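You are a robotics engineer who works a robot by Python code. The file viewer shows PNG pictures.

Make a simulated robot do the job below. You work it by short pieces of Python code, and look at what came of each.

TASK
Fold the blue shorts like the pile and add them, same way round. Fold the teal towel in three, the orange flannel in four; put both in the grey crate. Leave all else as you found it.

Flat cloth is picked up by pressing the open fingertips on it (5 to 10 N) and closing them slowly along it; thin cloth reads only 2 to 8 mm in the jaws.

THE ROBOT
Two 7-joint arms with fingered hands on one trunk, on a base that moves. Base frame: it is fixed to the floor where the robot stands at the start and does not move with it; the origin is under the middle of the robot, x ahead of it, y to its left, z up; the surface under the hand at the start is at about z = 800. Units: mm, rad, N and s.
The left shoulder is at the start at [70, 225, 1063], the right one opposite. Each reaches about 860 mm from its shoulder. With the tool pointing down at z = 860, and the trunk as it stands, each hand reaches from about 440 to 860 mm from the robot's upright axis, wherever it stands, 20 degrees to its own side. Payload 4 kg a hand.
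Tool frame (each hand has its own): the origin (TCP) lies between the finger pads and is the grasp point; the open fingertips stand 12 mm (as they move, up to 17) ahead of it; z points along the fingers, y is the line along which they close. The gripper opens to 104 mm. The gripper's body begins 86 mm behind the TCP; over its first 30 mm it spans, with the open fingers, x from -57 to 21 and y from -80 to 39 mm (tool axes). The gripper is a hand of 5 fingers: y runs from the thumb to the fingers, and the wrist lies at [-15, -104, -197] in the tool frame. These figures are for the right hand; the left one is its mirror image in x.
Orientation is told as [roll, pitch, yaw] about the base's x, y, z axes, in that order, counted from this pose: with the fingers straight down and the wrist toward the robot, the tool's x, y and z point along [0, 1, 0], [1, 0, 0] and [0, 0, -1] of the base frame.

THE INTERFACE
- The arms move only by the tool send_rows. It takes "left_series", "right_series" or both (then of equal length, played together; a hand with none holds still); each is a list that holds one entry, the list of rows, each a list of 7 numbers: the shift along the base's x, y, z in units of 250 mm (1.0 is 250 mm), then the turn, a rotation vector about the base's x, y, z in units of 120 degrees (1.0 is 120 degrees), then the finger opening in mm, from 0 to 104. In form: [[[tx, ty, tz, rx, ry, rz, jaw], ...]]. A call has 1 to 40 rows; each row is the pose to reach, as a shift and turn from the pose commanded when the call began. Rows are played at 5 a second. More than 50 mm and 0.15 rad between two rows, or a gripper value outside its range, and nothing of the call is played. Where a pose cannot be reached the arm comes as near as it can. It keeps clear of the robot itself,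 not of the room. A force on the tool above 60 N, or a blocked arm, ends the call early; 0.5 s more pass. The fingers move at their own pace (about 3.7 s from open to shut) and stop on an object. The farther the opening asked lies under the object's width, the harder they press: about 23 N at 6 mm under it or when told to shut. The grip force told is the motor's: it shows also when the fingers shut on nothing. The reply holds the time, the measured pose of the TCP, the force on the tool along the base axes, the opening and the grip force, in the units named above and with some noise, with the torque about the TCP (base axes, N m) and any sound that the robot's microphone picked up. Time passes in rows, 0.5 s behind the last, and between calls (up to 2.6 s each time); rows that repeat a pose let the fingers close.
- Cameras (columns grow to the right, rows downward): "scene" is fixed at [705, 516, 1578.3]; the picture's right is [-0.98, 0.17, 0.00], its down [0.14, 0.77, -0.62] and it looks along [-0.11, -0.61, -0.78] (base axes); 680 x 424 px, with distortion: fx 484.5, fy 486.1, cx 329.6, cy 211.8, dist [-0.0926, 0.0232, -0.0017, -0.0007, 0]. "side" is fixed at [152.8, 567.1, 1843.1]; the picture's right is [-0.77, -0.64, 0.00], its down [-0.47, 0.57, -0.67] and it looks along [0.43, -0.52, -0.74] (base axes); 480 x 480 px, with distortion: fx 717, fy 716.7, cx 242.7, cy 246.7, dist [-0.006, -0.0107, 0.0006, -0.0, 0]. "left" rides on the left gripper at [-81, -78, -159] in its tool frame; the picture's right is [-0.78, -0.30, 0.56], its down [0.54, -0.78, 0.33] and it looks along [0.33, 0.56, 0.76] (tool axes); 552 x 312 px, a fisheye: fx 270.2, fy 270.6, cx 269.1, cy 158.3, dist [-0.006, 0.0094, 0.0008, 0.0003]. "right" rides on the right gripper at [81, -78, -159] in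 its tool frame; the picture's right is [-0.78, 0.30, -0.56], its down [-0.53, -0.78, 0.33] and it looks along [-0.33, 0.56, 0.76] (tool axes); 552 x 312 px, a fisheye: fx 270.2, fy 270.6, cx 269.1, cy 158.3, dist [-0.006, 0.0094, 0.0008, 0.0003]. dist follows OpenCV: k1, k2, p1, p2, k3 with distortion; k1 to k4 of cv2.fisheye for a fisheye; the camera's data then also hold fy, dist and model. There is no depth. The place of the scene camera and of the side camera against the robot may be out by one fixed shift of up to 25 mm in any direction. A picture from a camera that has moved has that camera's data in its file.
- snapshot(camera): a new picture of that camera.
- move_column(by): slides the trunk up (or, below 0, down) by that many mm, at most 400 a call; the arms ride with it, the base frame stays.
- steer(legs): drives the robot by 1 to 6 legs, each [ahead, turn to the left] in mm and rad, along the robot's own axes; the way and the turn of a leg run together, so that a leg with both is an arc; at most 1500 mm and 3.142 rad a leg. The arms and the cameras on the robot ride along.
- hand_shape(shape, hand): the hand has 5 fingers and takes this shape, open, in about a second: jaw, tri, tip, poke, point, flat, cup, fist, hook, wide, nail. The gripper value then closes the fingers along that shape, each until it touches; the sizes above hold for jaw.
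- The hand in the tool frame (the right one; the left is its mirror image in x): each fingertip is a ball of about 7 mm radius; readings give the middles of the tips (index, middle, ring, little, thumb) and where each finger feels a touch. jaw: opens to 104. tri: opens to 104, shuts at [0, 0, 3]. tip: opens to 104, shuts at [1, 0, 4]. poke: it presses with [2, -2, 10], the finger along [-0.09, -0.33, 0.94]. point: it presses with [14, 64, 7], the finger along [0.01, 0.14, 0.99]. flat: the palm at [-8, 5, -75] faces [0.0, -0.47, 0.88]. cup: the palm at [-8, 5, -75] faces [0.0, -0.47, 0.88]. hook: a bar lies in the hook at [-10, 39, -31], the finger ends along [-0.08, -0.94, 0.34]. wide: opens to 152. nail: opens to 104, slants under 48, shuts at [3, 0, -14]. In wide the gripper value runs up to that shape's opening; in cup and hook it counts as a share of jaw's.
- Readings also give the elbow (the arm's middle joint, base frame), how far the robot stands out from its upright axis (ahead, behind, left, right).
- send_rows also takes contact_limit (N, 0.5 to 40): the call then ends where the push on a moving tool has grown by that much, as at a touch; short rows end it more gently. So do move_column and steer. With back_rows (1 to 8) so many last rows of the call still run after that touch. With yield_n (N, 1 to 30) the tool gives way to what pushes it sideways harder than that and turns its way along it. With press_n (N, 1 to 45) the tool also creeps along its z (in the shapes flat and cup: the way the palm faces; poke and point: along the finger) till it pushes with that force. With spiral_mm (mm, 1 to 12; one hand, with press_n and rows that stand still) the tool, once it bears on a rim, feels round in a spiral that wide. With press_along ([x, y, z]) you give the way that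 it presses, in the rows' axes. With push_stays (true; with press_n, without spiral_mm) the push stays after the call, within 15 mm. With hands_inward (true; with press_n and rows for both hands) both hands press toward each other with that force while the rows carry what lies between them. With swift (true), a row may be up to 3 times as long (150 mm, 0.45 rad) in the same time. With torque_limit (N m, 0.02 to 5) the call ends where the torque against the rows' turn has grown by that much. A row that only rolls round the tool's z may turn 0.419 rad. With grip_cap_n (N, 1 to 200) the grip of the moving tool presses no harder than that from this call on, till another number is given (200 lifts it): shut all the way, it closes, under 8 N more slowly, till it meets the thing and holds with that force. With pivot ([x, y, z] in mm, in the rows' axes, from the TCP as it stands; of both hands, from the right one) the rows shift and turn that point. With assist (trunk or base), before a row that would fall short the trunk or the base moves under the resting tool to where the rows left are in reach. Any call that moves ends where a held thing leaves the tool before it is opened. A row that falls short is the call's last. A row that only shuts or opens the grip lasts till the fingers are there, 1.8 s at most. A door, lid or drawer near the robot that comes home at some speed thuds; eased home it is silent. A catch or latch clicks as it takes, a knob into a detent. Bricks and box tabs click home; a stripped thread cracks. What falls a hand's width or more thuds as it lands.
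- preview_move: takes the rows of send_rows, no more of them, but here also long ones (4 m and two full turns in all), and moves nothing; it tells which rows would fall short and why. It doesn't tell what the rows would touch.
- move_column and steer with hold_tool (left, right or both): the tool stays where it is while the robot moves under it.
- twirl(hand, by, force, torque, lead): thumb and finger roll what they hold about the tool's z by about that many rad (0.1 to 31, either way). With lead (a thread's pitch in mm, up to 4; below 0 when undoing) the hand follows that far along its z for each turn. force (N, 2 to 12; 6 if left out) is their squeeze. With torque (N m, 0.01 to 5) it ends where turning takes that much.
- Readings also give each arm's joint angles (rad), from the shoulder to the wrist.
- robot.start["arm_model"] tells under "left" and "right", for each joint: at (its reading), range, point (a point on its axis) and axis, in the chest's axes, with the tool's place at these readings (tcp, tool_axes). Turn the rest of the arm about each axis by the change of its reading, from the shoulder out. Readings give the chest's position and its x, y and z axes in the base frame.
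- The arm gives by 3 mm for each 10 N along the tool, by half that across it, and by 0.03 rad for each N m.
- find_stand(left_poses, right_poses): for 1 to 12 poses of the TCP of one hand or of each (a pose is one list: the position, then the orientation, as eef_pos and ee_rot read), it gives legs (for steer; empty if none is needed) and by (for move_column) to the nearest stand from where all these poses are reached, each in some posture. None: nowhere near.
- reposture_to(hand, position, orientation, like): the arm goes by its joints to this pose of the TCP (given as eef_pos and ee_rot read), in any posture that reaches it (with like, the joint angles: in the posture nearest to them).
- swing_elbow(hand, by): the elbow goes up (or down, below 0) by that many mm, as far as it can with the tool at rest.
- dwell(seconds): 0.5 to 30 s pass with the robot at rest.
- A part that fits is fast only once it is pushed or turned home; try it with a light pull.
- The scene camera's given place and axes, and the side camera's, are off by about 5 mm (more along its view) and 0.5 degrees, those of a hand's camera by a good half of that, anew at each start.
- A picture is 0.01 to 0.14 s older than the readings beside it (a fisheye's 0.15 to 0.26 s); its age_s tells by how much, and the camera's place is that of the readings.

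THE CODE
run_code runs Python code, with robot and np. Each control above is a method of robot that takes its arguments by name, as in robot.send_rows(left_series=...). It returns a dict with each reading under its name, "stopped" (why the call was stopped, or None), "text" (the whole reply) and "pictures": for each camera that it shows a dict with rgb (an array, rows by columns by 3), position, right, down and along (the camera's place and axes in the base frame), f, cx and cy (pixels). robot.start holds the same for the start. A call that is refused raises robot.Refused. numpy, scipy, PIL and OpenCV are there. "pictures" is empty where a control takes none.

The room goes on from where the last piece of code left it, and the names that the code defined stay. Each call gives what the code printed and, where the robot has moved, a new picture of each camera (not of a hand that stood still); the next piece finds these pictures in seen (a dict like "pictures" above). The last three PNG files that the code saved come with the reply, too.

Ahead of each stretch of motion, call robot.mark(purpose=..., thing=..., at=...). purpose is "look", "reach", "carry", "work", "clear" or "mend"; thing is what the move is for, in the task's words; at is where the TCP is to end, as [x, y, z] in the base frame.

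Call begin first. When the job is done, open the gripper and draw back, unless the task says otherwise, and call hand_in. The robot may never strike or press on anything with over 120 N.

Request:
begin()

```text
The code runs in /workdir/runs/start0.
clock: 0.0
left_eef_pos: [458.8, 209.9, 1003.0]
left_ee_rot: [-0.002, -0.002, 0.002]
left_wrist_force: [0.0, 0.0, 0.0]
left_torque: [0.0, 0.0, 0.0]
left_gripper_width: 103.6
left_gripper_force: 0.0
left_shape: jaw
left_fingertips: [[-6.0, 57.8, 3.6], [10.8, 59.5, 4.4], [27.5, 59.9, 0.6], [42.8, 56.1, -18.9], [0.4, -58.9, 1.8]]
left_joint angles: [1.609, 1.011, -1.094, 2.241, 1.292, -1.716, 1.134]
left_elbow: [260.0, 495.0, 1080.0]
right_eef_pos: [496.8, -110.1, 1050.7]
right_ee_rot: [0.0, 0.002, 0.0]
right_wrist_force: [0.0, 0.0, 0.0]
right_torque: [0.0, 0.0, 0.0]
right_gripper_width: 103.6
right_gripper_force: 0.0
right_shape: jaw
right_fingertips: [[6.2, 58.1, 2.9], [-11.0, 58.8, 4.6], [-27.9, 58.5, 0.0], [-42.3, 57.0, -19.1], [0.0, -59.3, 2.2]]
right_joint angles: [1.911, 0.67, -1.356, 1.981, 1.361, -1.684, 1.274]
right_elbow: [324.0, -414.0, 1158.0]
trunk travel left (down, up): [-558.0, 382.0]
robot x, y, heading: [-0.1, -1.0, -0.0]
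stands out: [570.0, 270.0, 570.0, 480.0]
chest position: [0.2, 0.1, 1063.1]
chest axes: [[1.0, 0.0, -0.0002], [0.0, 1.0, -0.0001], [0.0002, 0.0001, 1.0]]
at 0 s; pictures: scene, right, left, side
```

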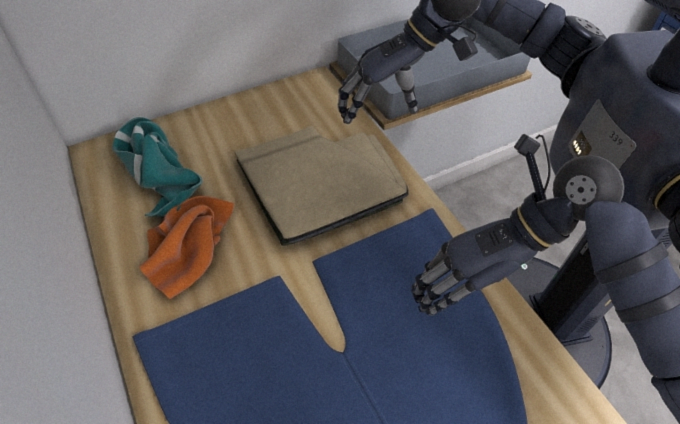

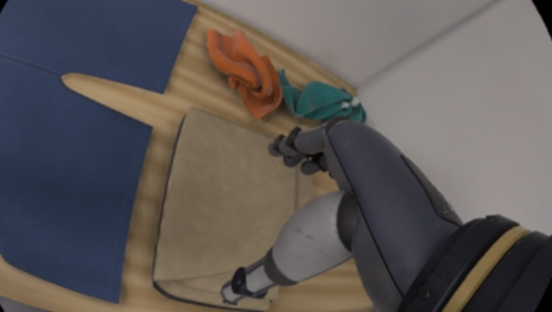

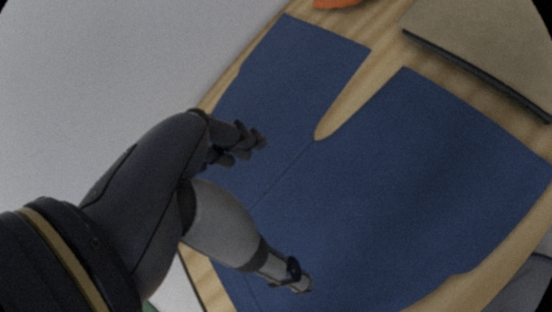

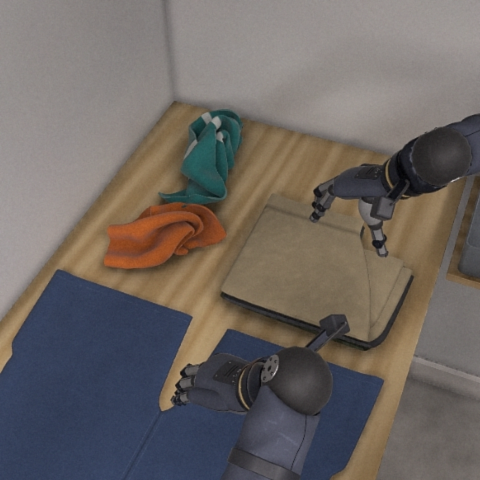

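```python
import cv2, numpy as np
from PIL import Image
print(robot.start.keys())
P0=robot.start['pictures']
for k,v in P0.items():
    print(k,{a:(b if a!='rgb' else b.shape) for a,b in v.items()})
print(robot.start['arm_model'])
def save(img,name,s=2,box=None):
    a=img if box is None else img[box[1]:box[3],box[0]:box[2]]
    Image.fromarray(cv2.resize(a,None,fx=s,fy=s,interpolation=cv2.INTER_CUBIC)).save(name)
save(P0['scene']['rgb'],'scene.png',2.4)
save(P0['side']['rgb'],'side.png',2.6)
save(P0['right']['rgb'],'right.png',2.8)
```

```text
dict_keys(['stopped', 'text', 'clock', 'left_eef_pos', 'left_ee_rot', 'left_wrist_force', 'left_torque', 'left_gripper_width', 'left_gripper_force', 'left_shape', 'left_fingertips', 'left_joint angles', 'left_elbow', 'right_eef_pos', 'right_ee_rot', 'right_wrist_force', 'right_torque', 'right_gripper_width', 'right_gripper_force', 'right_shape', 'right_fingertips', 'right_joint angles', 'right_elbow', 'trunk travel left (down, up)', 'robot x, y, heading', 'stands out', 'chest position', 'chest axes', 'pictures', 'arm_model'])
scene {'position': array([ 705. ,  516. , 1578.3]), 'right': array([-0.9849,  0.173 ,  0.    ]), 'down': array([ 0.1351,  0.7694, -0.6243]), 'along': array([-0.108 , -0.6149, -0.7812]), 'f': 484.5, 'cx': 329.6, 'cy': 211.8, 'fy': 486.1, 'dist': array([-0.0926,  0.0232, -0.0017, -0.0007,  0.    ]), 'model': 'radial', 'age_s': 0.116, 'rgb': (424, 680, 3)}
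right {'position': array([ 418. ,  -29.2, 1210.3]), 'right': array([ 0.2963, -0.7765,  0.5562]), 'down': array([-0.7771, -0.5345, -0.3321]), 'along': array([ 0.5551, -0.3338, -0.7618]), 'f': 270.2, 'cx': 269.1, 'cy': 158.3, 'fy': 270.6, 'dist': array([-0.006 ,  0.0094,  0.0008,  0.0003]), 'model': 'fisheye', 'age_s': 0.2, 'rgb': (312, 552, 3)}
left {'position': array([ 380.1,  129.4, 1162.3]), 'right': array([-0.2936, -0.7775, -0.5561]), 'down': array([-0.7772,  0.5329, -0.3347]), 'along': array([ 0.5566,  0.3339, -0.7607]), 'f': 270.2, 'cx': 269.1, 'cy': 158.3, 'fy': 270.6, 'dist': array([-0.006 ,  0.0094,  0.0008,  0.0003]), 'model': 'fisheye', 'age_s': 0.223, 'rgb': (312, 552, 3)}
side {'position': array([ 152.8,  567.1, 1843.1]), 'right': array([-0.7724, -0.6351,  0.    ]), 'down': array([-0.4709,  0.5728, -0.6709]), 'along': array([ 0.4261, -0.5183, -0.7415]), 'f': 717.0, 'cx': 242.7, 'cy': 246.7, 'fy': 716.7, 'dist': array([-0.006 , -0.0107,  0.0006, -0.    ,  0.    ]), 'model': 'radial', 'age_s': 0.113, 'rgb': (480, 480, 3)}
{'left': {'at': [1.60867, 1.01142, -1.09502, 2.24083, 1.29154, -1.71583, 1.13481], 'range': [[-1.15192, 2.96706], [-0.40143, 2.56563], [-2.56563, 2.56563], [0.03491, 2.51327], [-2.86234, 2.86234], [-2.00713, 2.00713], [-3.00197, 3.00197]], 'point': [[69.8, 154.9, 0.1], [69.8, 224.9, 0.1], [122.3, 308.8, 2.1], [259.5, 495.2, 16.5], [301.5, 413.7, 59.4], [353.6, 224.8, 137.1], [386.8, 224.8, 93.3]], 'axis': [[0.0, -1.0, -0.0001], [-0.0381, -0.0001, 0.9993], [-0.5303, -0.8476, -0.0202], [0.4217, -0.243, -0.8736], [-0.2472, 0.8961, -0.3686], [-0.7223, -0.424, -0.5464], [-0.6034, 0.0003, 0.7975]], 'slides': [False, False, False, False, False, False, False], 'tcp': [458.5, 209.7, -59.9], 'tool_axes': [[-0.0014, 1.0, -0.0013], [1.0, 0.0014, 0.002], [0.002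, -0.0013, -1.0]]}, 'right': {'at': [1.91183, 0.66951, -1.3563, 1.98077, 1.36136, -1.68442, 1.27461], 'range': [[-1.15192, 2.96706], [-0.40143, 2.56563], [-2.56563, 2.56563], [0.03491, 2.51327], [-2.86234, 2.86234], [-2.00713, 2.00713], [-3.00197, 3.00197]], 'point': [[69.8, -155.1, 0.1], [69.8, -225.1, 0.1], [143.0, -286.5, 26.0], [323.7, -414.5, 94.7], [357.5, -325.6, 129.1], [392.1, -125.3, 185.1], [425.2, -125.3, 141.1]], 'axis': [[0.0, -1.0, -0.0001], [0.3347, 0.0001, -0.9423], [0.7389, -0.6206, 0.2624], [-0.4515, -0.1669, 0.8765], [0.1643, 0.95, 0.2655], [0.764, -0.2928, 0.575], [0.6013, 0.0, -0.799]], 'slides': [False, False, False, False, False, False, False], 'tcp': [496.5, -110.3, -12.2], 'tool_axes': [[0.0008, 1.0, 0.0005], [1.0, -0.0008, -0.0006], [-0.0006, 0.0005, -1.0]]}}
at 0 s; pictures: scene.png, side.png, right.png
```

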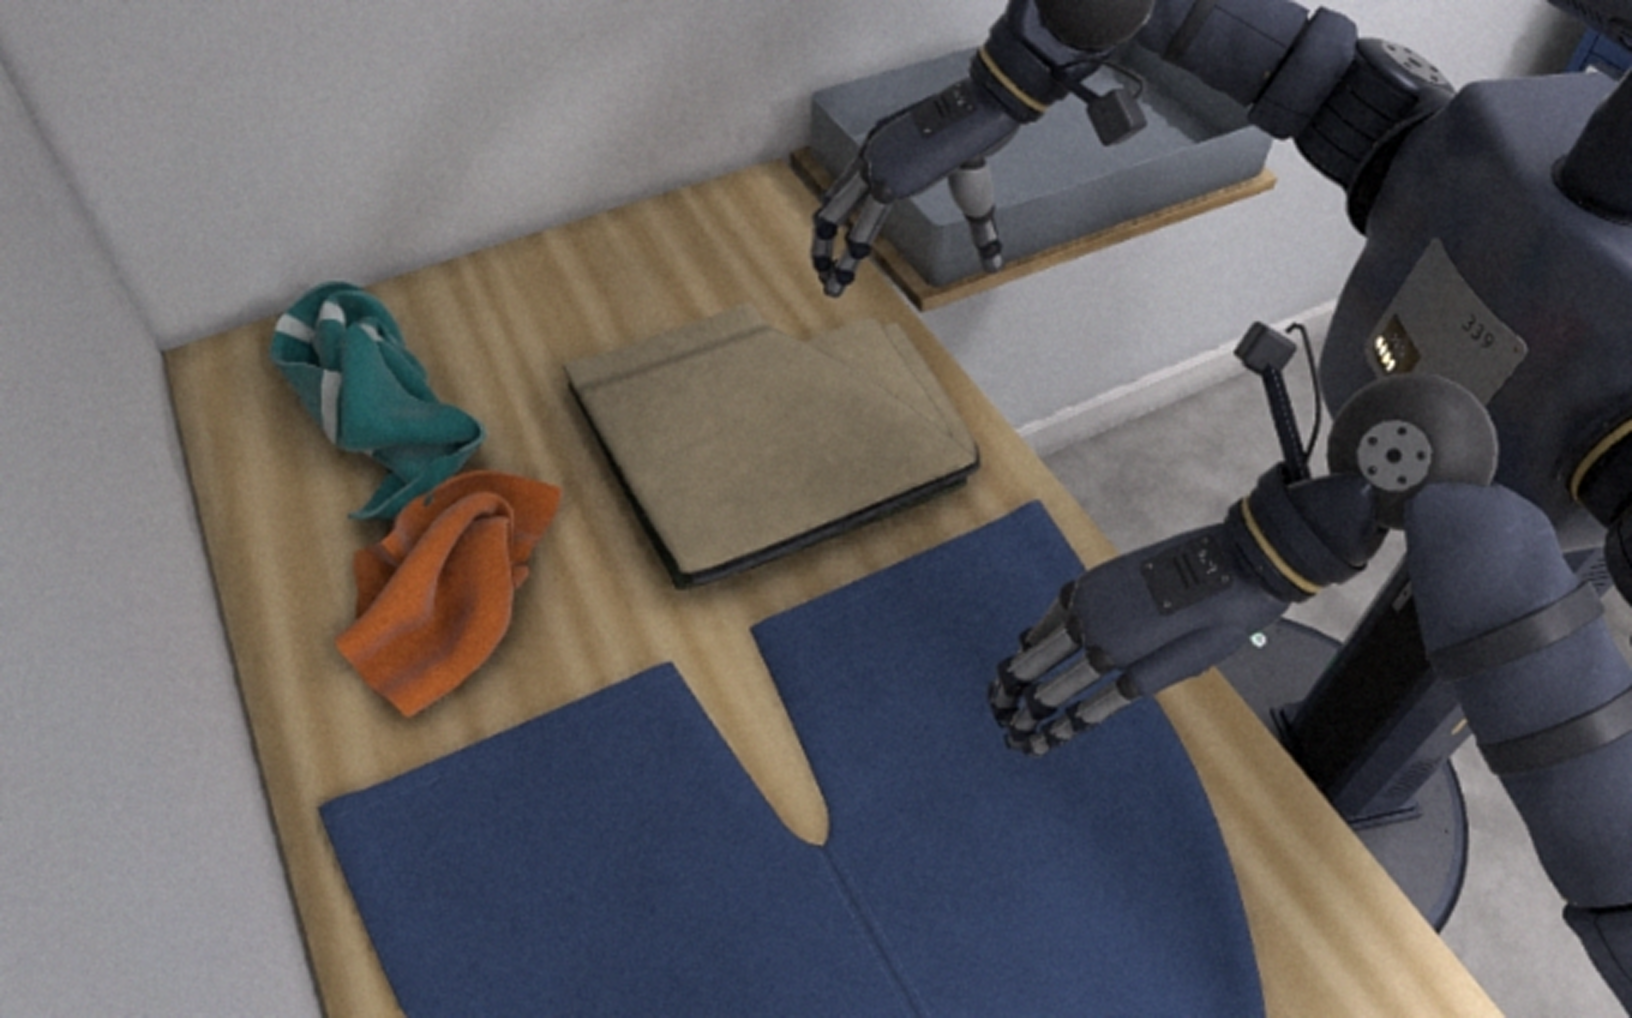

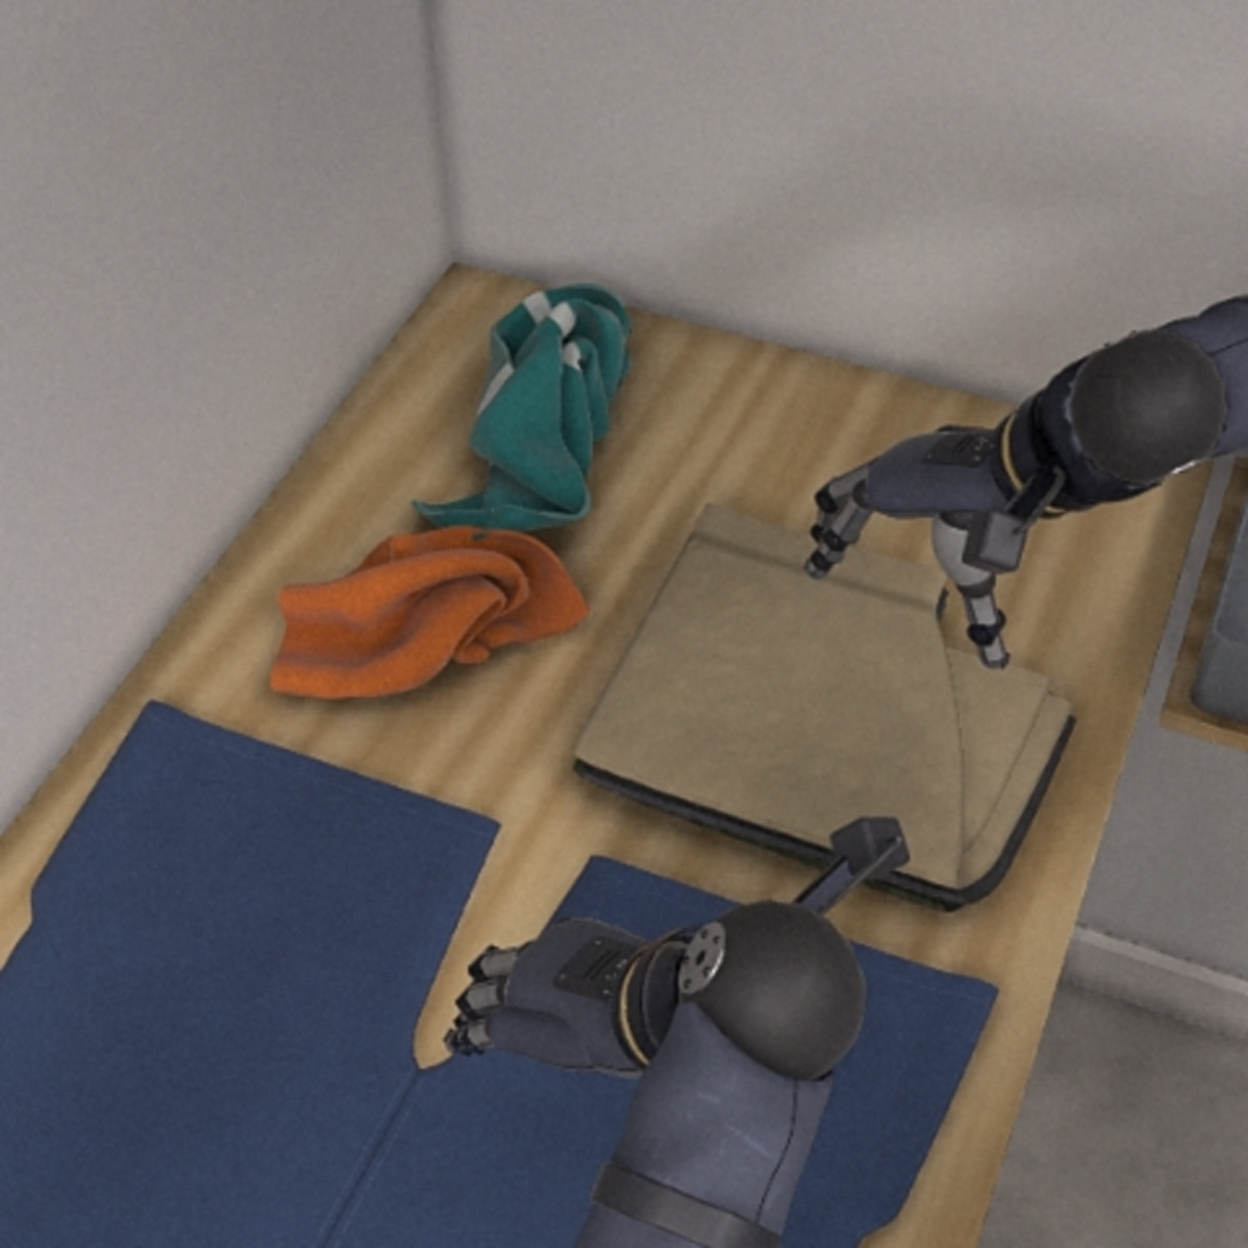

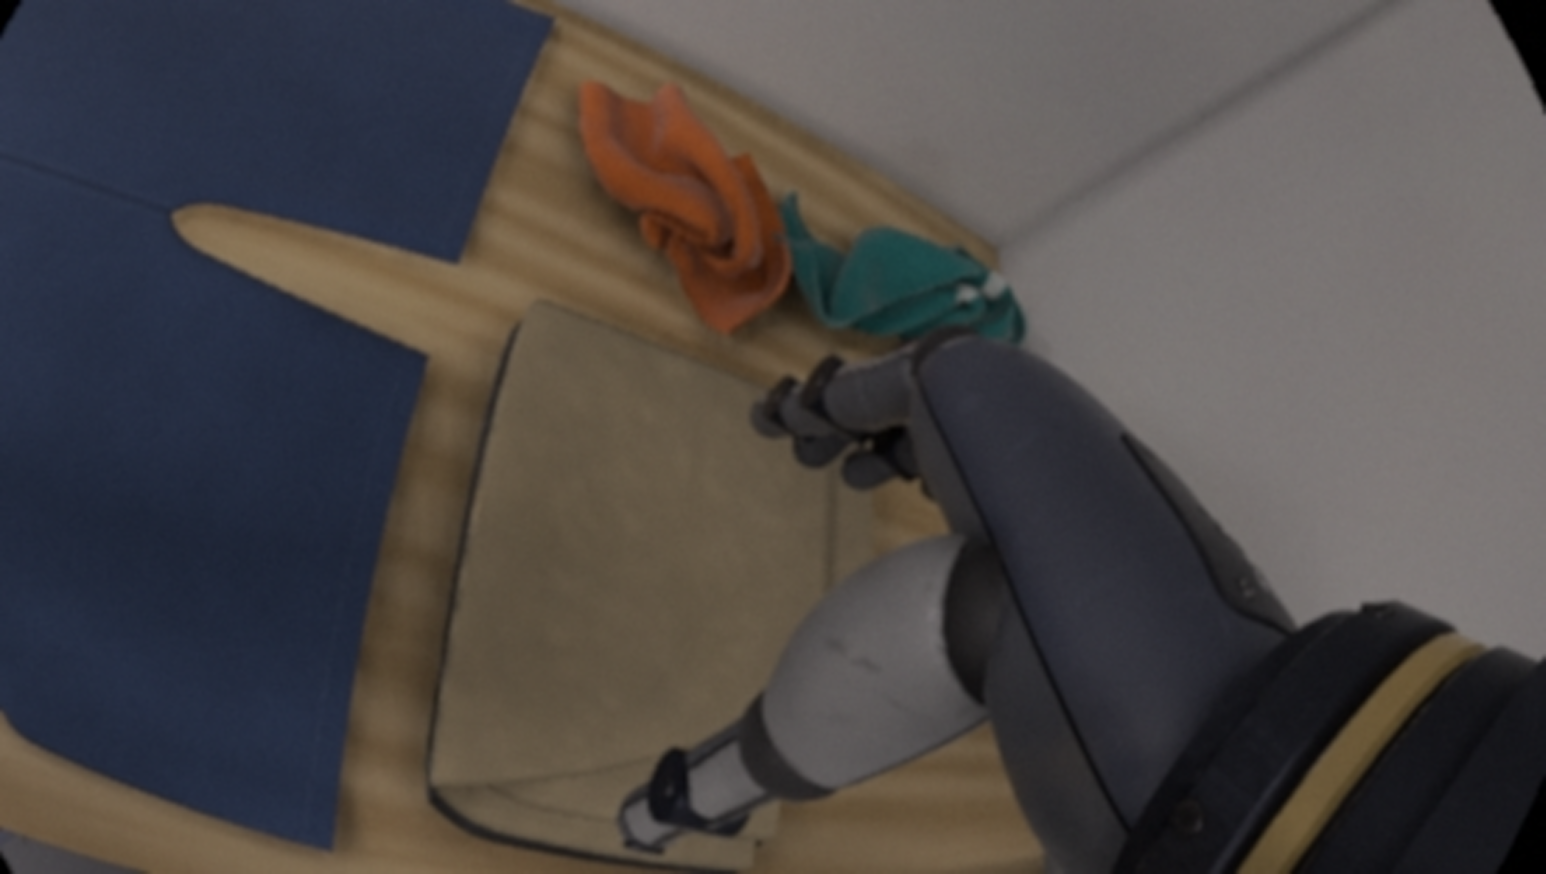

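```python
def proj(c,P):
    P=np.asarray(P,float); d=P-c['position']
    x=d@c['right'];y=d@c['down'];z=d@c['along']
    if c['model']=='fisheye':
        r=np.hypot(x,y)+1e-9; th=np.arctan2(r,z);k=c['dist']
        td=th*(1+k[0]*th**2+k[1]*th**4+k[2]*th**6+k[3]*th**8)
        u=c['f']*td*x/r+c['cx'];v=c['fy']*td*y/r+c['cy']
    else:
        z=np.where(z>1,z,1);a=x/z;b=y/z;r2=a*a+b*b;k1,k2,p1,p2,k3=c['dist']
        f=1+k1*r2+k2*r2**2+k3*r2**3
        u=c['f']*(a*f+2*p1*a*b+p2*(r2+2*a*a))+c['cx'];v=c['fy']*(b*f+p1*(r2+2*b*b)+2*p2*a*b)+c['cy']
        u=np.where(r2>1.6,-999,u)
    return np.stack([u,v],-1)
def ray(c,u,v):
    K=np.array([[c['f'],0,c['cx']],[0,c['fy'],c['cy']],[0,0,1.]])
    if c['model']=='fisheye':
        a=(u-c['cx'])/c['f'];b=(v-c['cy'])/c['fy'];td=np.hypot(a,b)+1e-9;th=td;k=c['dist']
        for i in range(20): th=td/(1+k[0]*th**2+k[1]*th**4+k[2]*th**6+k[3]*th**8)
        d=np.sin(th)*a/td*c['right']+np.sin(th)*b/td*c['down']+np.cos(th)*c['along']
    else:
        a,b=cv2.undistortPoints(np.array([[[u,v]]],float),K,np.array(c['dist'],float))[0,0]
        d=a*c['right']+b*c['down']+c['along']
    return d/np.linalg.norm(d)
def bp(c,u,v,z=800):
    d=ray(c,u,v);return c['position']+d*(z-c['position'][2])/d[2]
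def tri(obs):
    A=np.zeros((3,3));b=np.zeros(3)
    for c,u,v in obs:
        d=ray(c,u,v);M=np.eye(3)-np.outer(d,d);A+=M;b+=M@c['position']
    p=np.linalg.solve(A,b)
    return p,[float(np.linalg.norm(np.cross(p-c['position'],ray(c,u,v)))) for c,u,v in obs]
def top(c,name=None,z=800,xr=(200,1100),yr=(-700,800),s=1.0,grid=100,gain=1.0):
    # picture: up = +x, left = +y
    xs=np.arange(xr[1],xr[0],-1/s);ys=np.arange(yr[1],yr[0],-1/s)
    X,Y=np.meshgrid(xs,ys,indexing='ij');uv=proj(c,np.stack([X,Y,np.full_like(X,z)],-1)).astype(np.float32)
    im=cv2.remap(c['rgb'],uv[...,0],uv[...,1],cv2.INTER_CUBIC)
    im=np.clip(im.astype(float)*gain,0,255).astype(np.uint8)
    if grid:
        o=im.copy()
        for x in range(int(np.ceil(xr[0]/grid))*grid,xr[1]+1,grid):
            r=int((xr[1]-x)*s);cv2.line(o,(0,r),(o.shape[1],r),(255,255,255),1)
        for y in range(int(np.ceil(yr[0]/grid))*grid,yr[1]+1,grid):
            q=int((yr[1]-y)*s);cv2.line(o,(q,0),(q,o.shape[0]),(255,255,255),1)
        im=cv2.addWeighted(im,.75,o,.25,0)
        for x in range(int(np.ceil(xr[0]/grid))*grid,xr[1]+1,grid):
            cv2.putText(im,str(x),(2,int((xr[1]-x)*s)-2),0,.45,(255,255,0),1)
        for y in range(int(np.ceil(yr[0]/grid))*grid,yr[1]+1,grid):
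            cv2.putText(im,str(y),(int((yr[1]-y)*s)+2,12),0,.45,(255,255,0),1)
    if name: Image.fromarray(im).save(name)
    return im
top(P0['scene'],'t_scene.png',xr=(-100,1100),gain=1.3);top(P0['side'],'t_side.png',gain=1.3);top(P0['left'],'t_left.png',yr=(-400,1100),gain=1.5);
```

```text
at 0 s; pictures: t_scene.png, t_side.png, t_left.png
```

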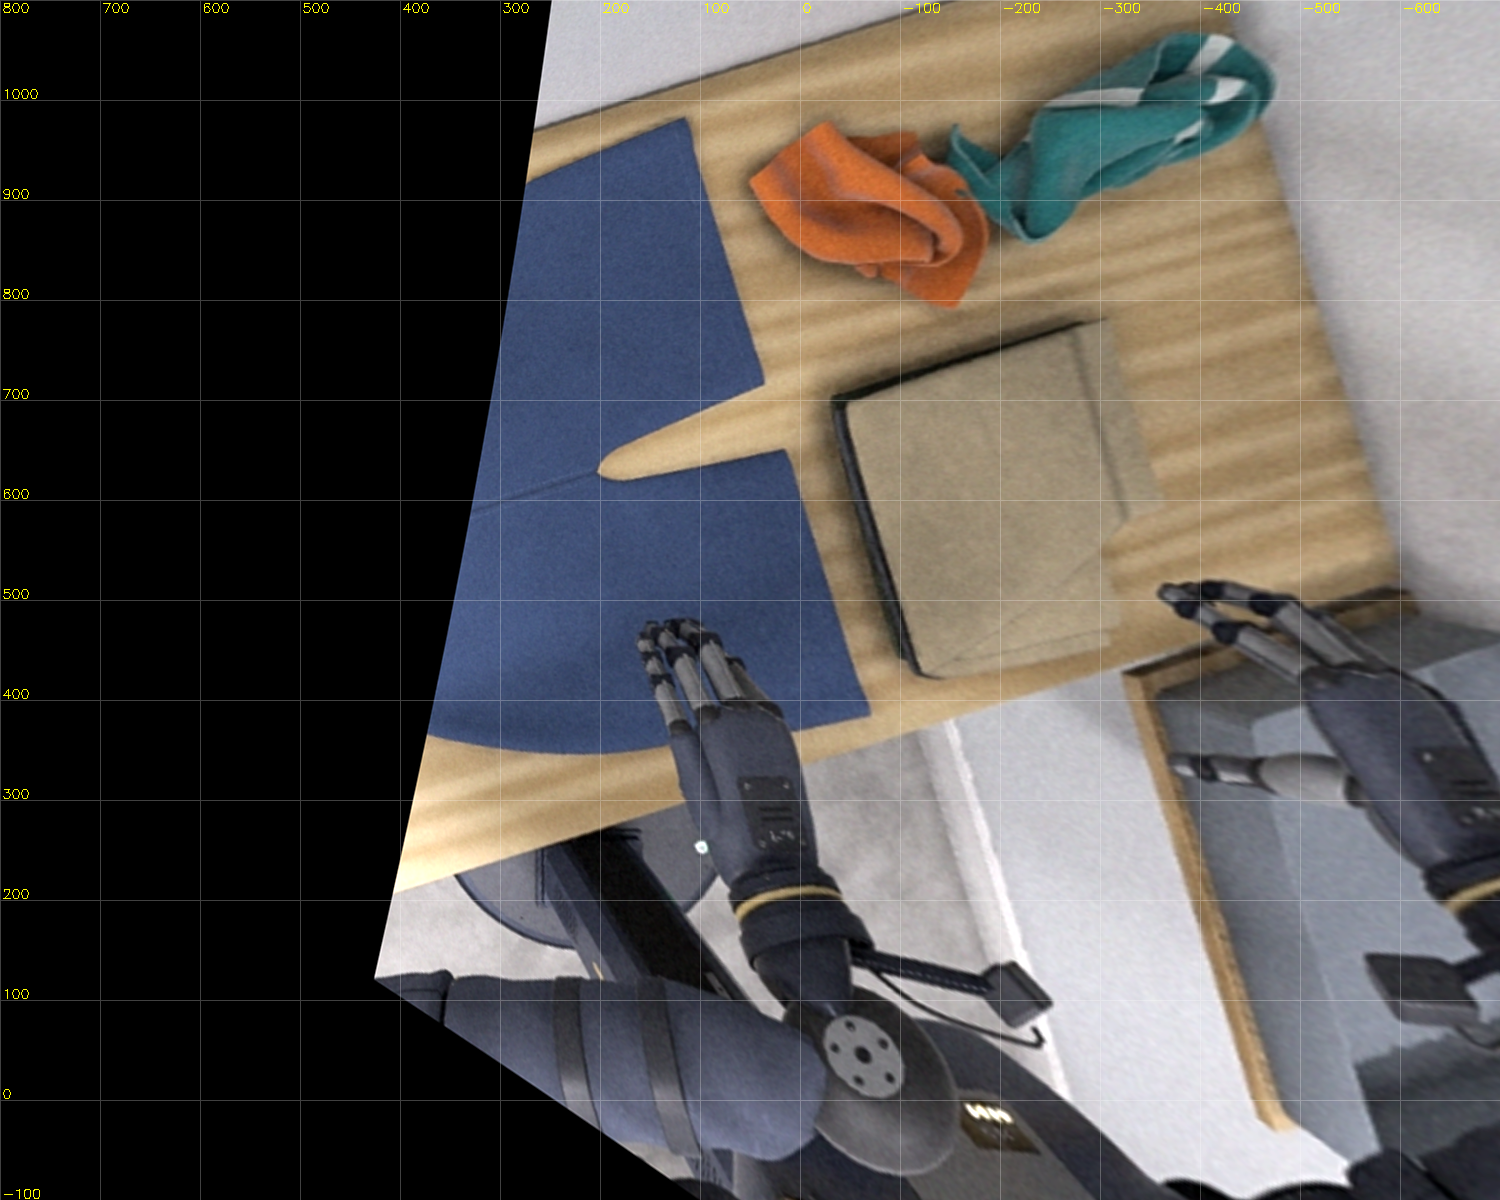

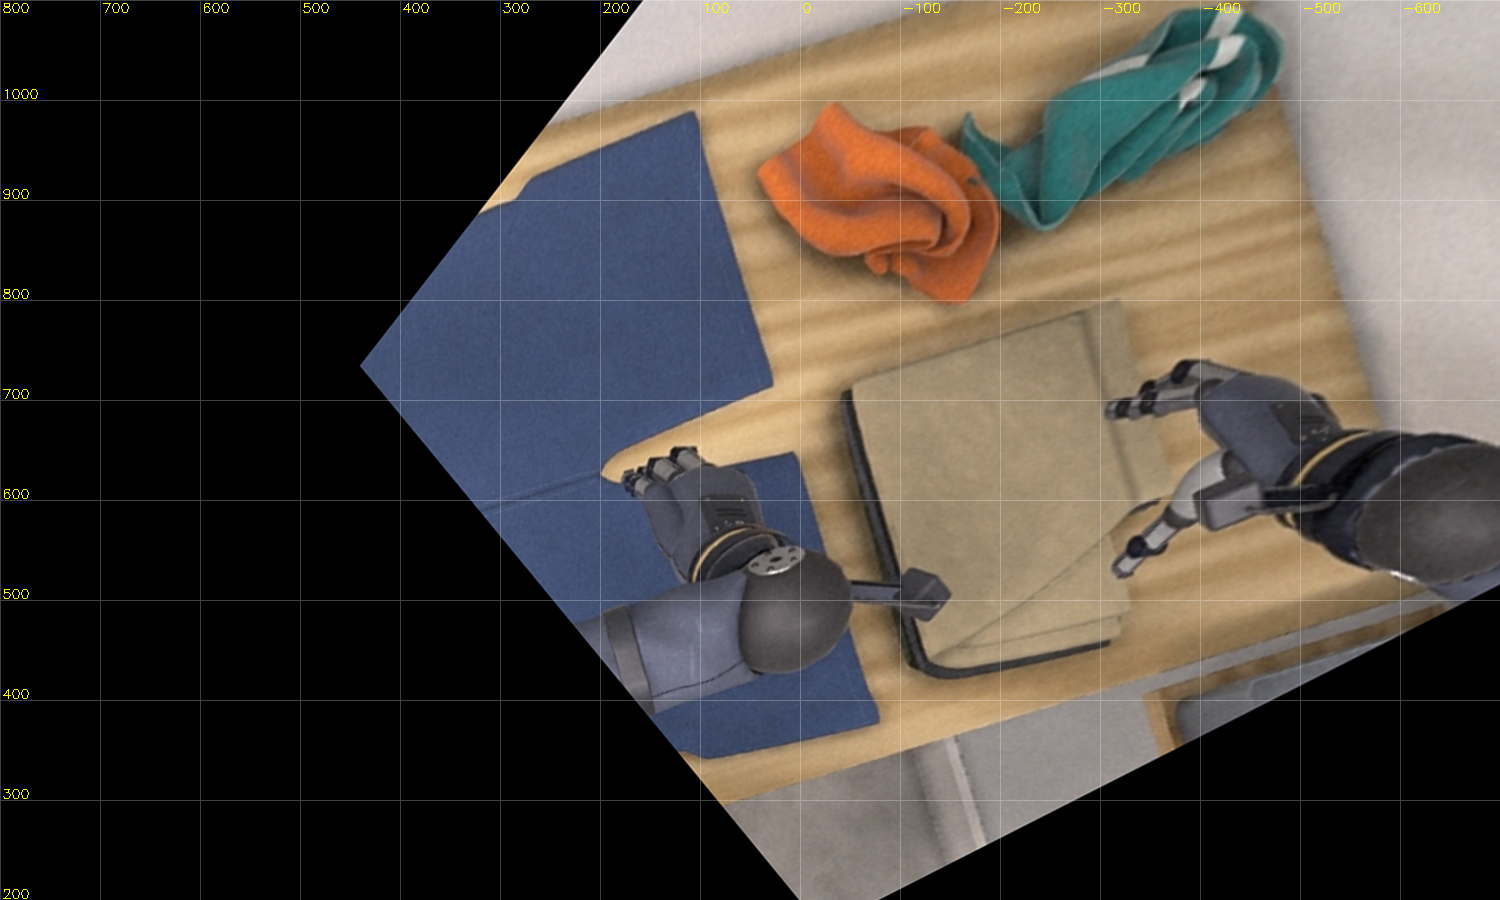

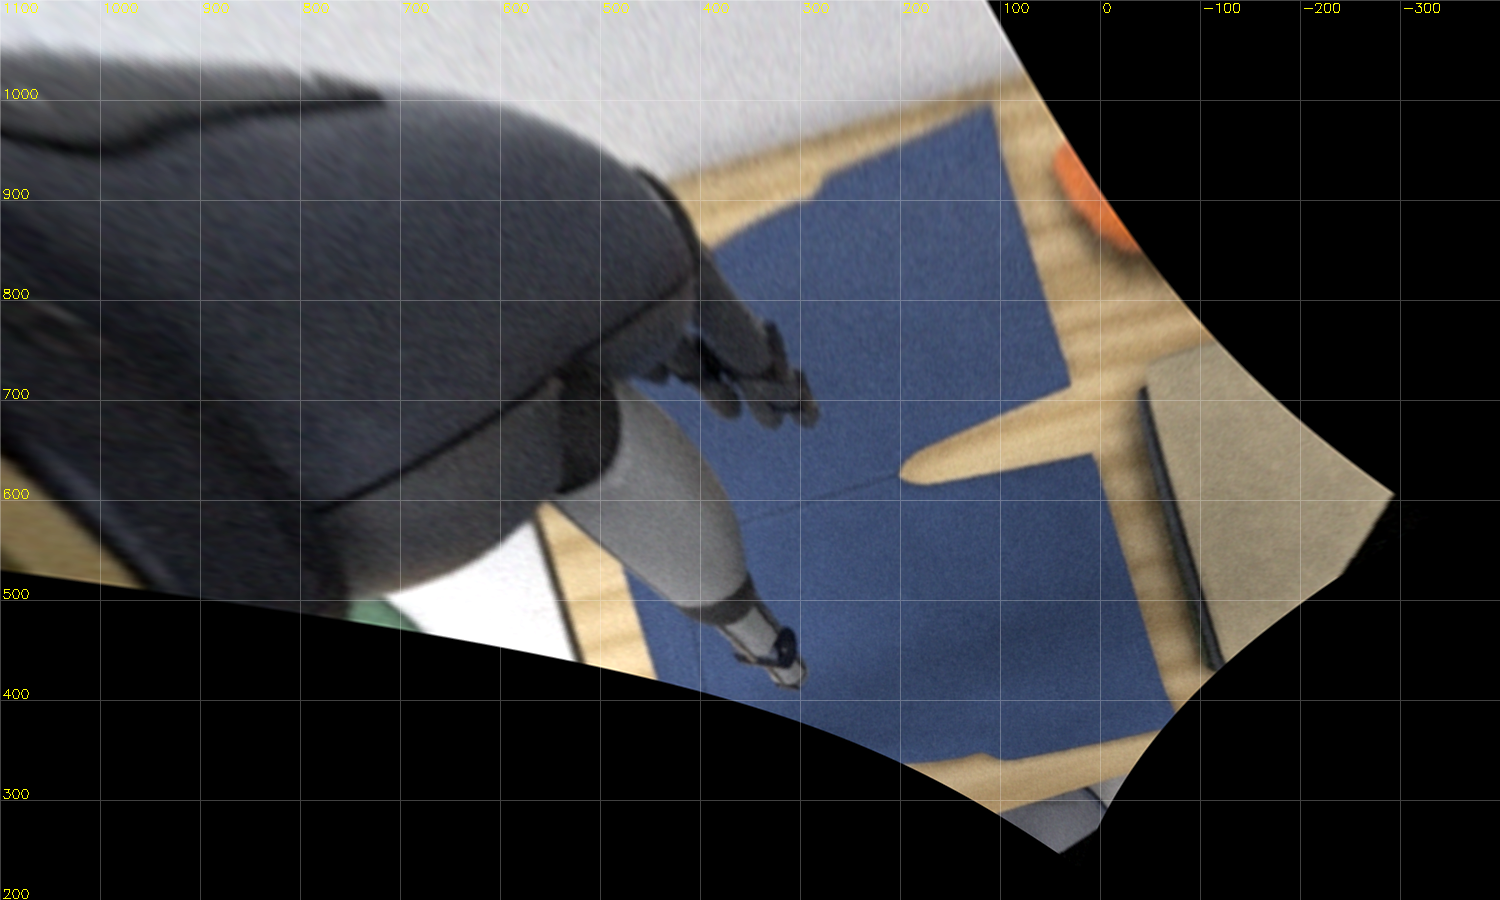

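```python
S=[robot.snapshot(camera='scene')['pictures']['scene'] for i in range(6)]
D=[robot.snapshot(camera='side')['pictures']['side'] for i in range(6)]
def avg(L):
    c=dict(L[-1]);c['rgb']=np.mean([l['rgb'].astype(float) for l in L],0).astype(np.uint8);return c
def snap(cam,n=4): return avg([robot.snapshot(camera=cam)['pictures'][cam] for i in range(n)])
S0=avg(S);D0=avg(D)
def zoom(c,name,box,s=5,gain=1.3,step=20):
    a=c['rgb'][box[1]:box[3],box[0]:box[2]]
    im=cv2.resize(a,None,fx=s,fy=s,interpolation=cv2.INTER_CUBIC)
    im=np.clip(im.astype(float)*gain,0,255).astype(np.uint8)
    for u in range(int(np.ceil(box[0]/step))*step,box[2],step):
        q=int((u-box[0]+.5)*s);cv2.line(im,(q,0),(q,8),(255,255,0),1);cv2.putText(im,str(u),(q+2,20),0,.45,(255,255,0),1)
    for v in range(int(np.ceil(box[1]/step))*step,box[3],step):
        q=int((v-box[1]+.5)*s);cv2.line(im,(0,q),(8,q),(255,255,0),1);cv2.putText(im,str(v),(10,q+4),0,.45,(255,255,0),1)
    if name: Image.fromarray(im).save(name)
    return im
zoom(S0,'a.png',(220,110,430,260),7);zoom(D0,'b.png',(210,180,430,360),6)
zoom(S0,'c.png',(100,105,260,305),6);
```

```text
at 0 s; pictures: a.png, b.png, c.png
```

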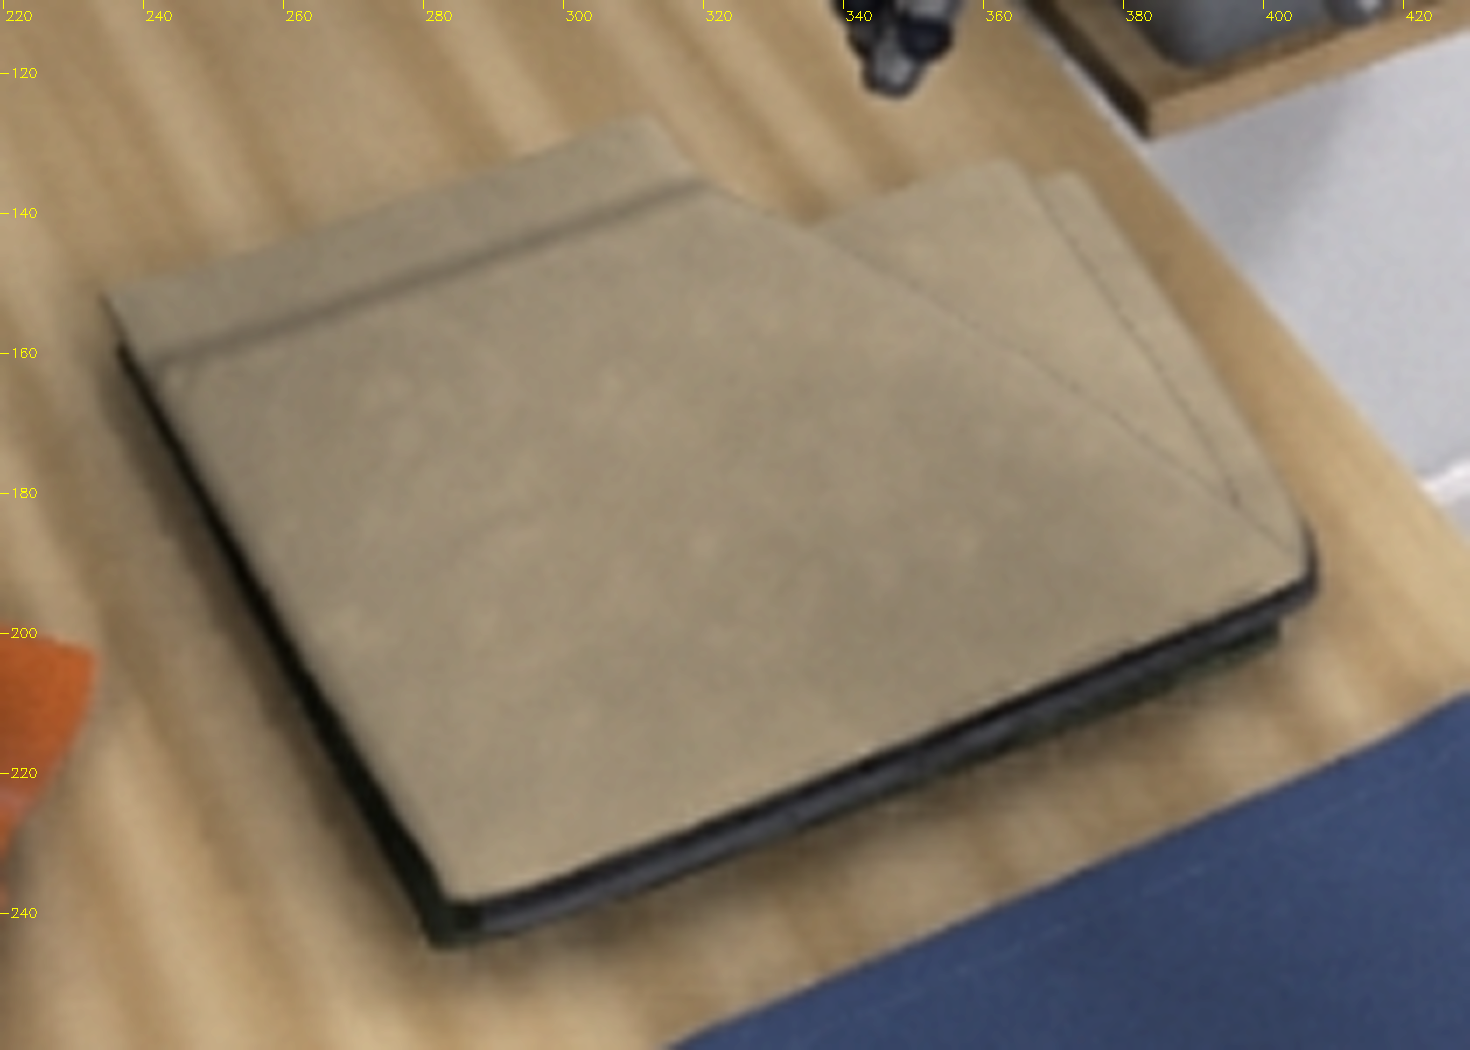

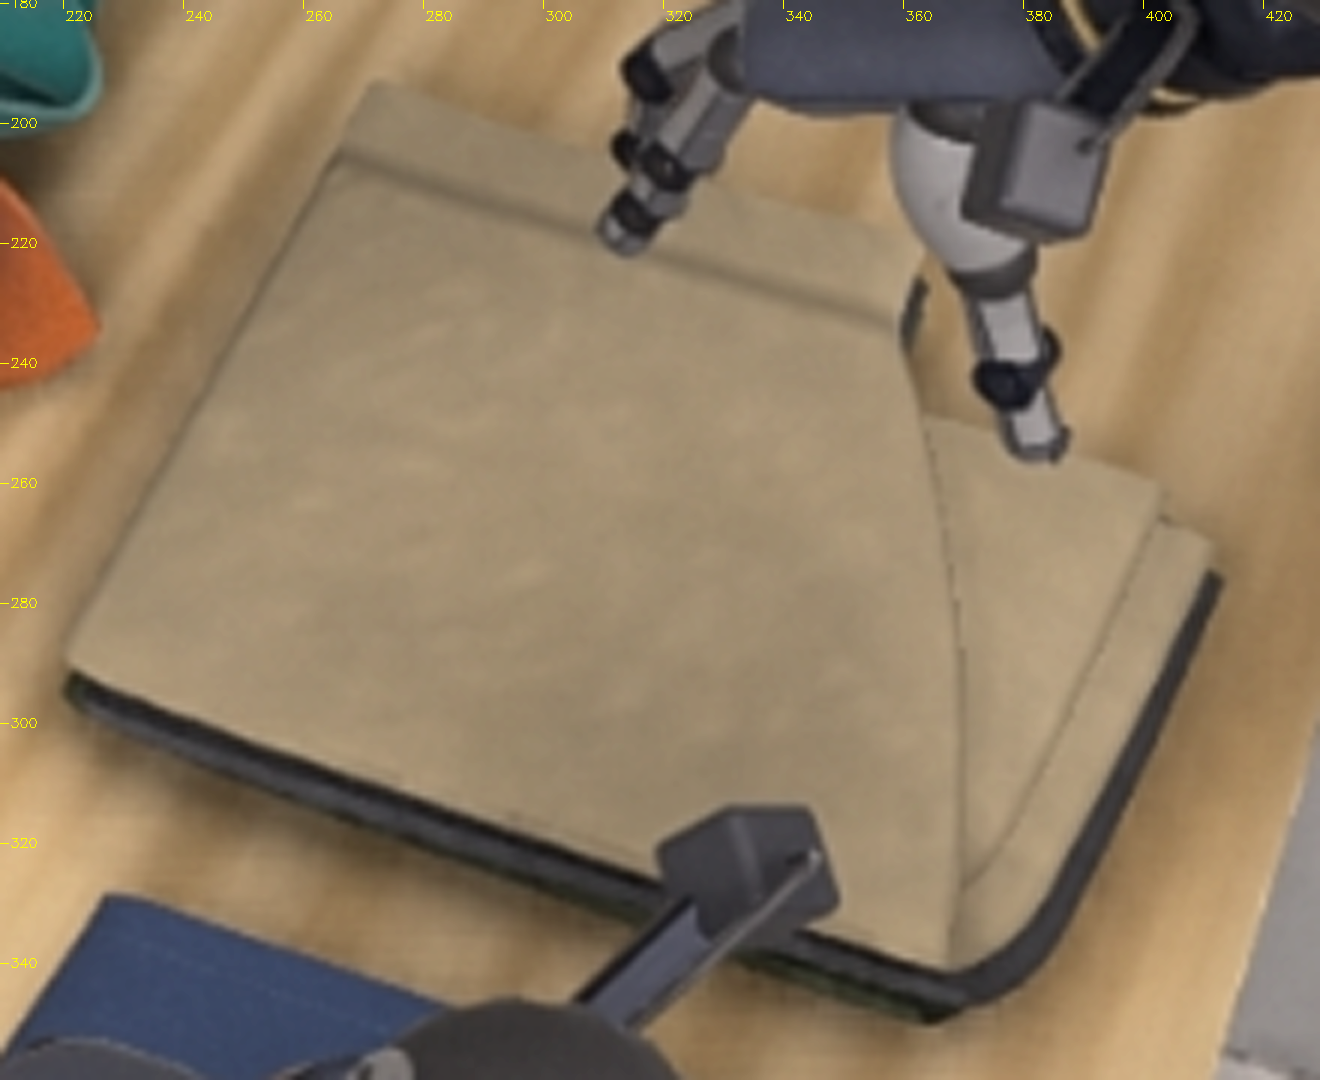

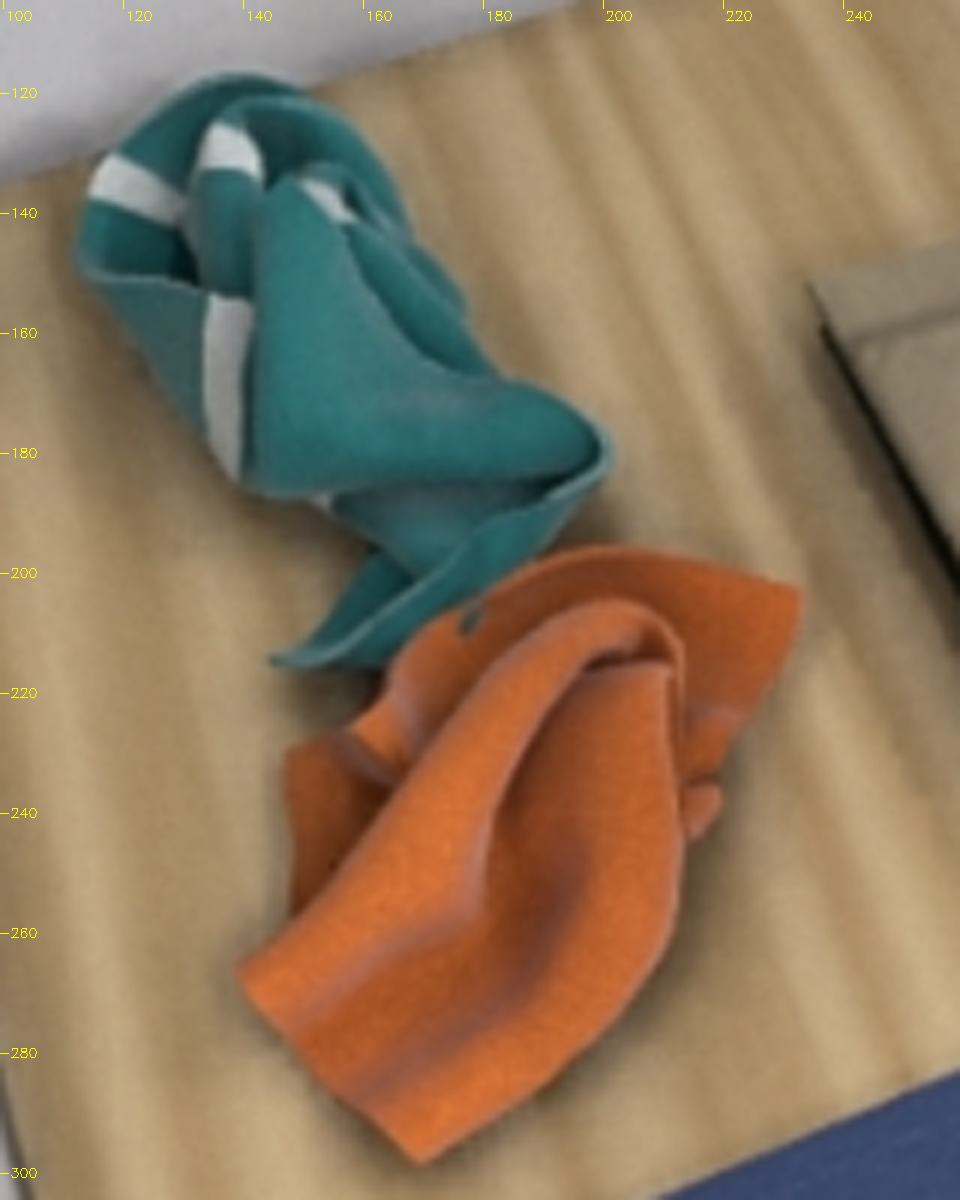

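```python
R0=snap('right');L0=snap('left')
pts={'A':dict(s=(133.0,336.0),d=(58.3,269.5),r=(197,6),l=(284,12.5)),
'B':dict(s=(279.5,275.5),d=(192,316.5),r=(163.6,93.3),l=(372,50)),
'C':dict(s=(312.5,261.5),d=(227.5,328.5),r=(152.3,126.5),l=(403,66)),
'D':dict(s=(432.5,208.3),d=(383.3,379.5),r=(118.3,303)),
'E':dict(s=(342.5,351.5),d=(161.5,410.5),r=(61,76.5),l=(317,140))}
cams=dict(s=S0,d=D0,r=R0,l=L0)
for k,p in pts.items():
    print(k,[ (a,bp(cams[a],*p[a])[:2].round(0)) for a in p], tri([(cams[a],*p[a]) for a in p]), tri([(cams[a],*p[a]) for a in p if a in 'rl'])[0] if 'l' in p else '')
pp={'far-left top':dict(s=(283,238),d=(221,290)),'far-right top':dict(s=(234,151.5),d=(272,193)),'hem1':dict(s=(364,132),d=(402.5,260)),'hem2':dict(s=(373.5,134),d=(411.5,269.5)),'band':dict(s=(320,135.5),d=(360,234)),
 'shelf corner':dict(s=(384,126),d=(447.5,274))}
for k,p in pp.items(): print(k,tri([(cams[a],*p[a]) for a in p]))
zoom(L0,'a.png',(0,0,552,312),2.8,1.6,50);zoom(D0,'b.png',(90,95,250,285),6);zoom(R0,'c.png',(190,15,380,135),7,1.6);
```

```text
A [('s', array([981., 116.])), ('d', array([987., 107.])), ('r', array([972., 115.])), ('l', array([992., 109.]))] (array([980.34304592, 112.85639762, 802.45142119]), [3.968878532266728, 5.2080339590822025, 7.716483583686559, 5.200243555551889]) [945.12560689 109.28643134 824.09074411]
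B [('s', array([716.,  37.])), ('d', array([715.,  27.])), ('r', array([703.,  30.])), ('l', array([713.,  29.]))] (array([714.49987067,  29.23485783, 794.21491938]), [3.534440723418709, 5.012468797756768, 6.63838207469331, 3.2245899370375866]) [700.86915435  30.42285091 808.53166049]
C [('s', array([650.,  17.])), ('d', array([648.,   7.])), ('r', array([634.,  10.])), ('l', array([646.,   9.]))] (array([647.30408666,   8.66023135, 793.0773273 ]), [3.848066918061741, 5.844765827586725, 8.672956960591618, 3.189745796758348]) [633.82665353  11.21979794 809.58866486]
D [('s', array([385., -69.])), ('d', array([378., -80.])), ('r', array([365., -73.]))] (array([375.19969872, -75.52608707, 797.22802892]), [8.476904465975599, 5.872081334348406, 10.708134652751392]) 
E [('s', array([628., 203.])), ('d', array([626., 199.])), ('r', array([612., 199.])), ('l', array([621., 198.]))] (array([623.69951502, 200.22244185, 794.60678718]), [3.667543242634097, 4.7946925344564475, 8.96780820532479, 1.7758375832538904]) [608.51432256 193.59452363 813.83501505]
far-left top (array([700.18383552, -34.78975562, 823.24155768]), [3.378355235741865, 3.3783552357416804])
far-right top (array([ 782.38328383, -291.2360312 ,  823.89670528]), [5.939987210309198, 5.939987210309315])
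hem1 (array([ 482.04436998, -304.4577493 ,  822.49297272]), [5.763088820484829, 5.763088820484816])
hem2 (array([ 459.41354844, -301.70671265,  814.84713436]), [5.416719626817101, 5.41671962681721])
band (array([ 583.39072413, -315.9368067 ,  816.55959572]), [5.264068291101417, 5.2640682911009105])
shelf corner (array([ 412.47982997, -373.17010147,  770.86228678]), [5.796401209009559, 5.796401209009371])
at 0 s; pictures: a.png, b.png, c.png
```

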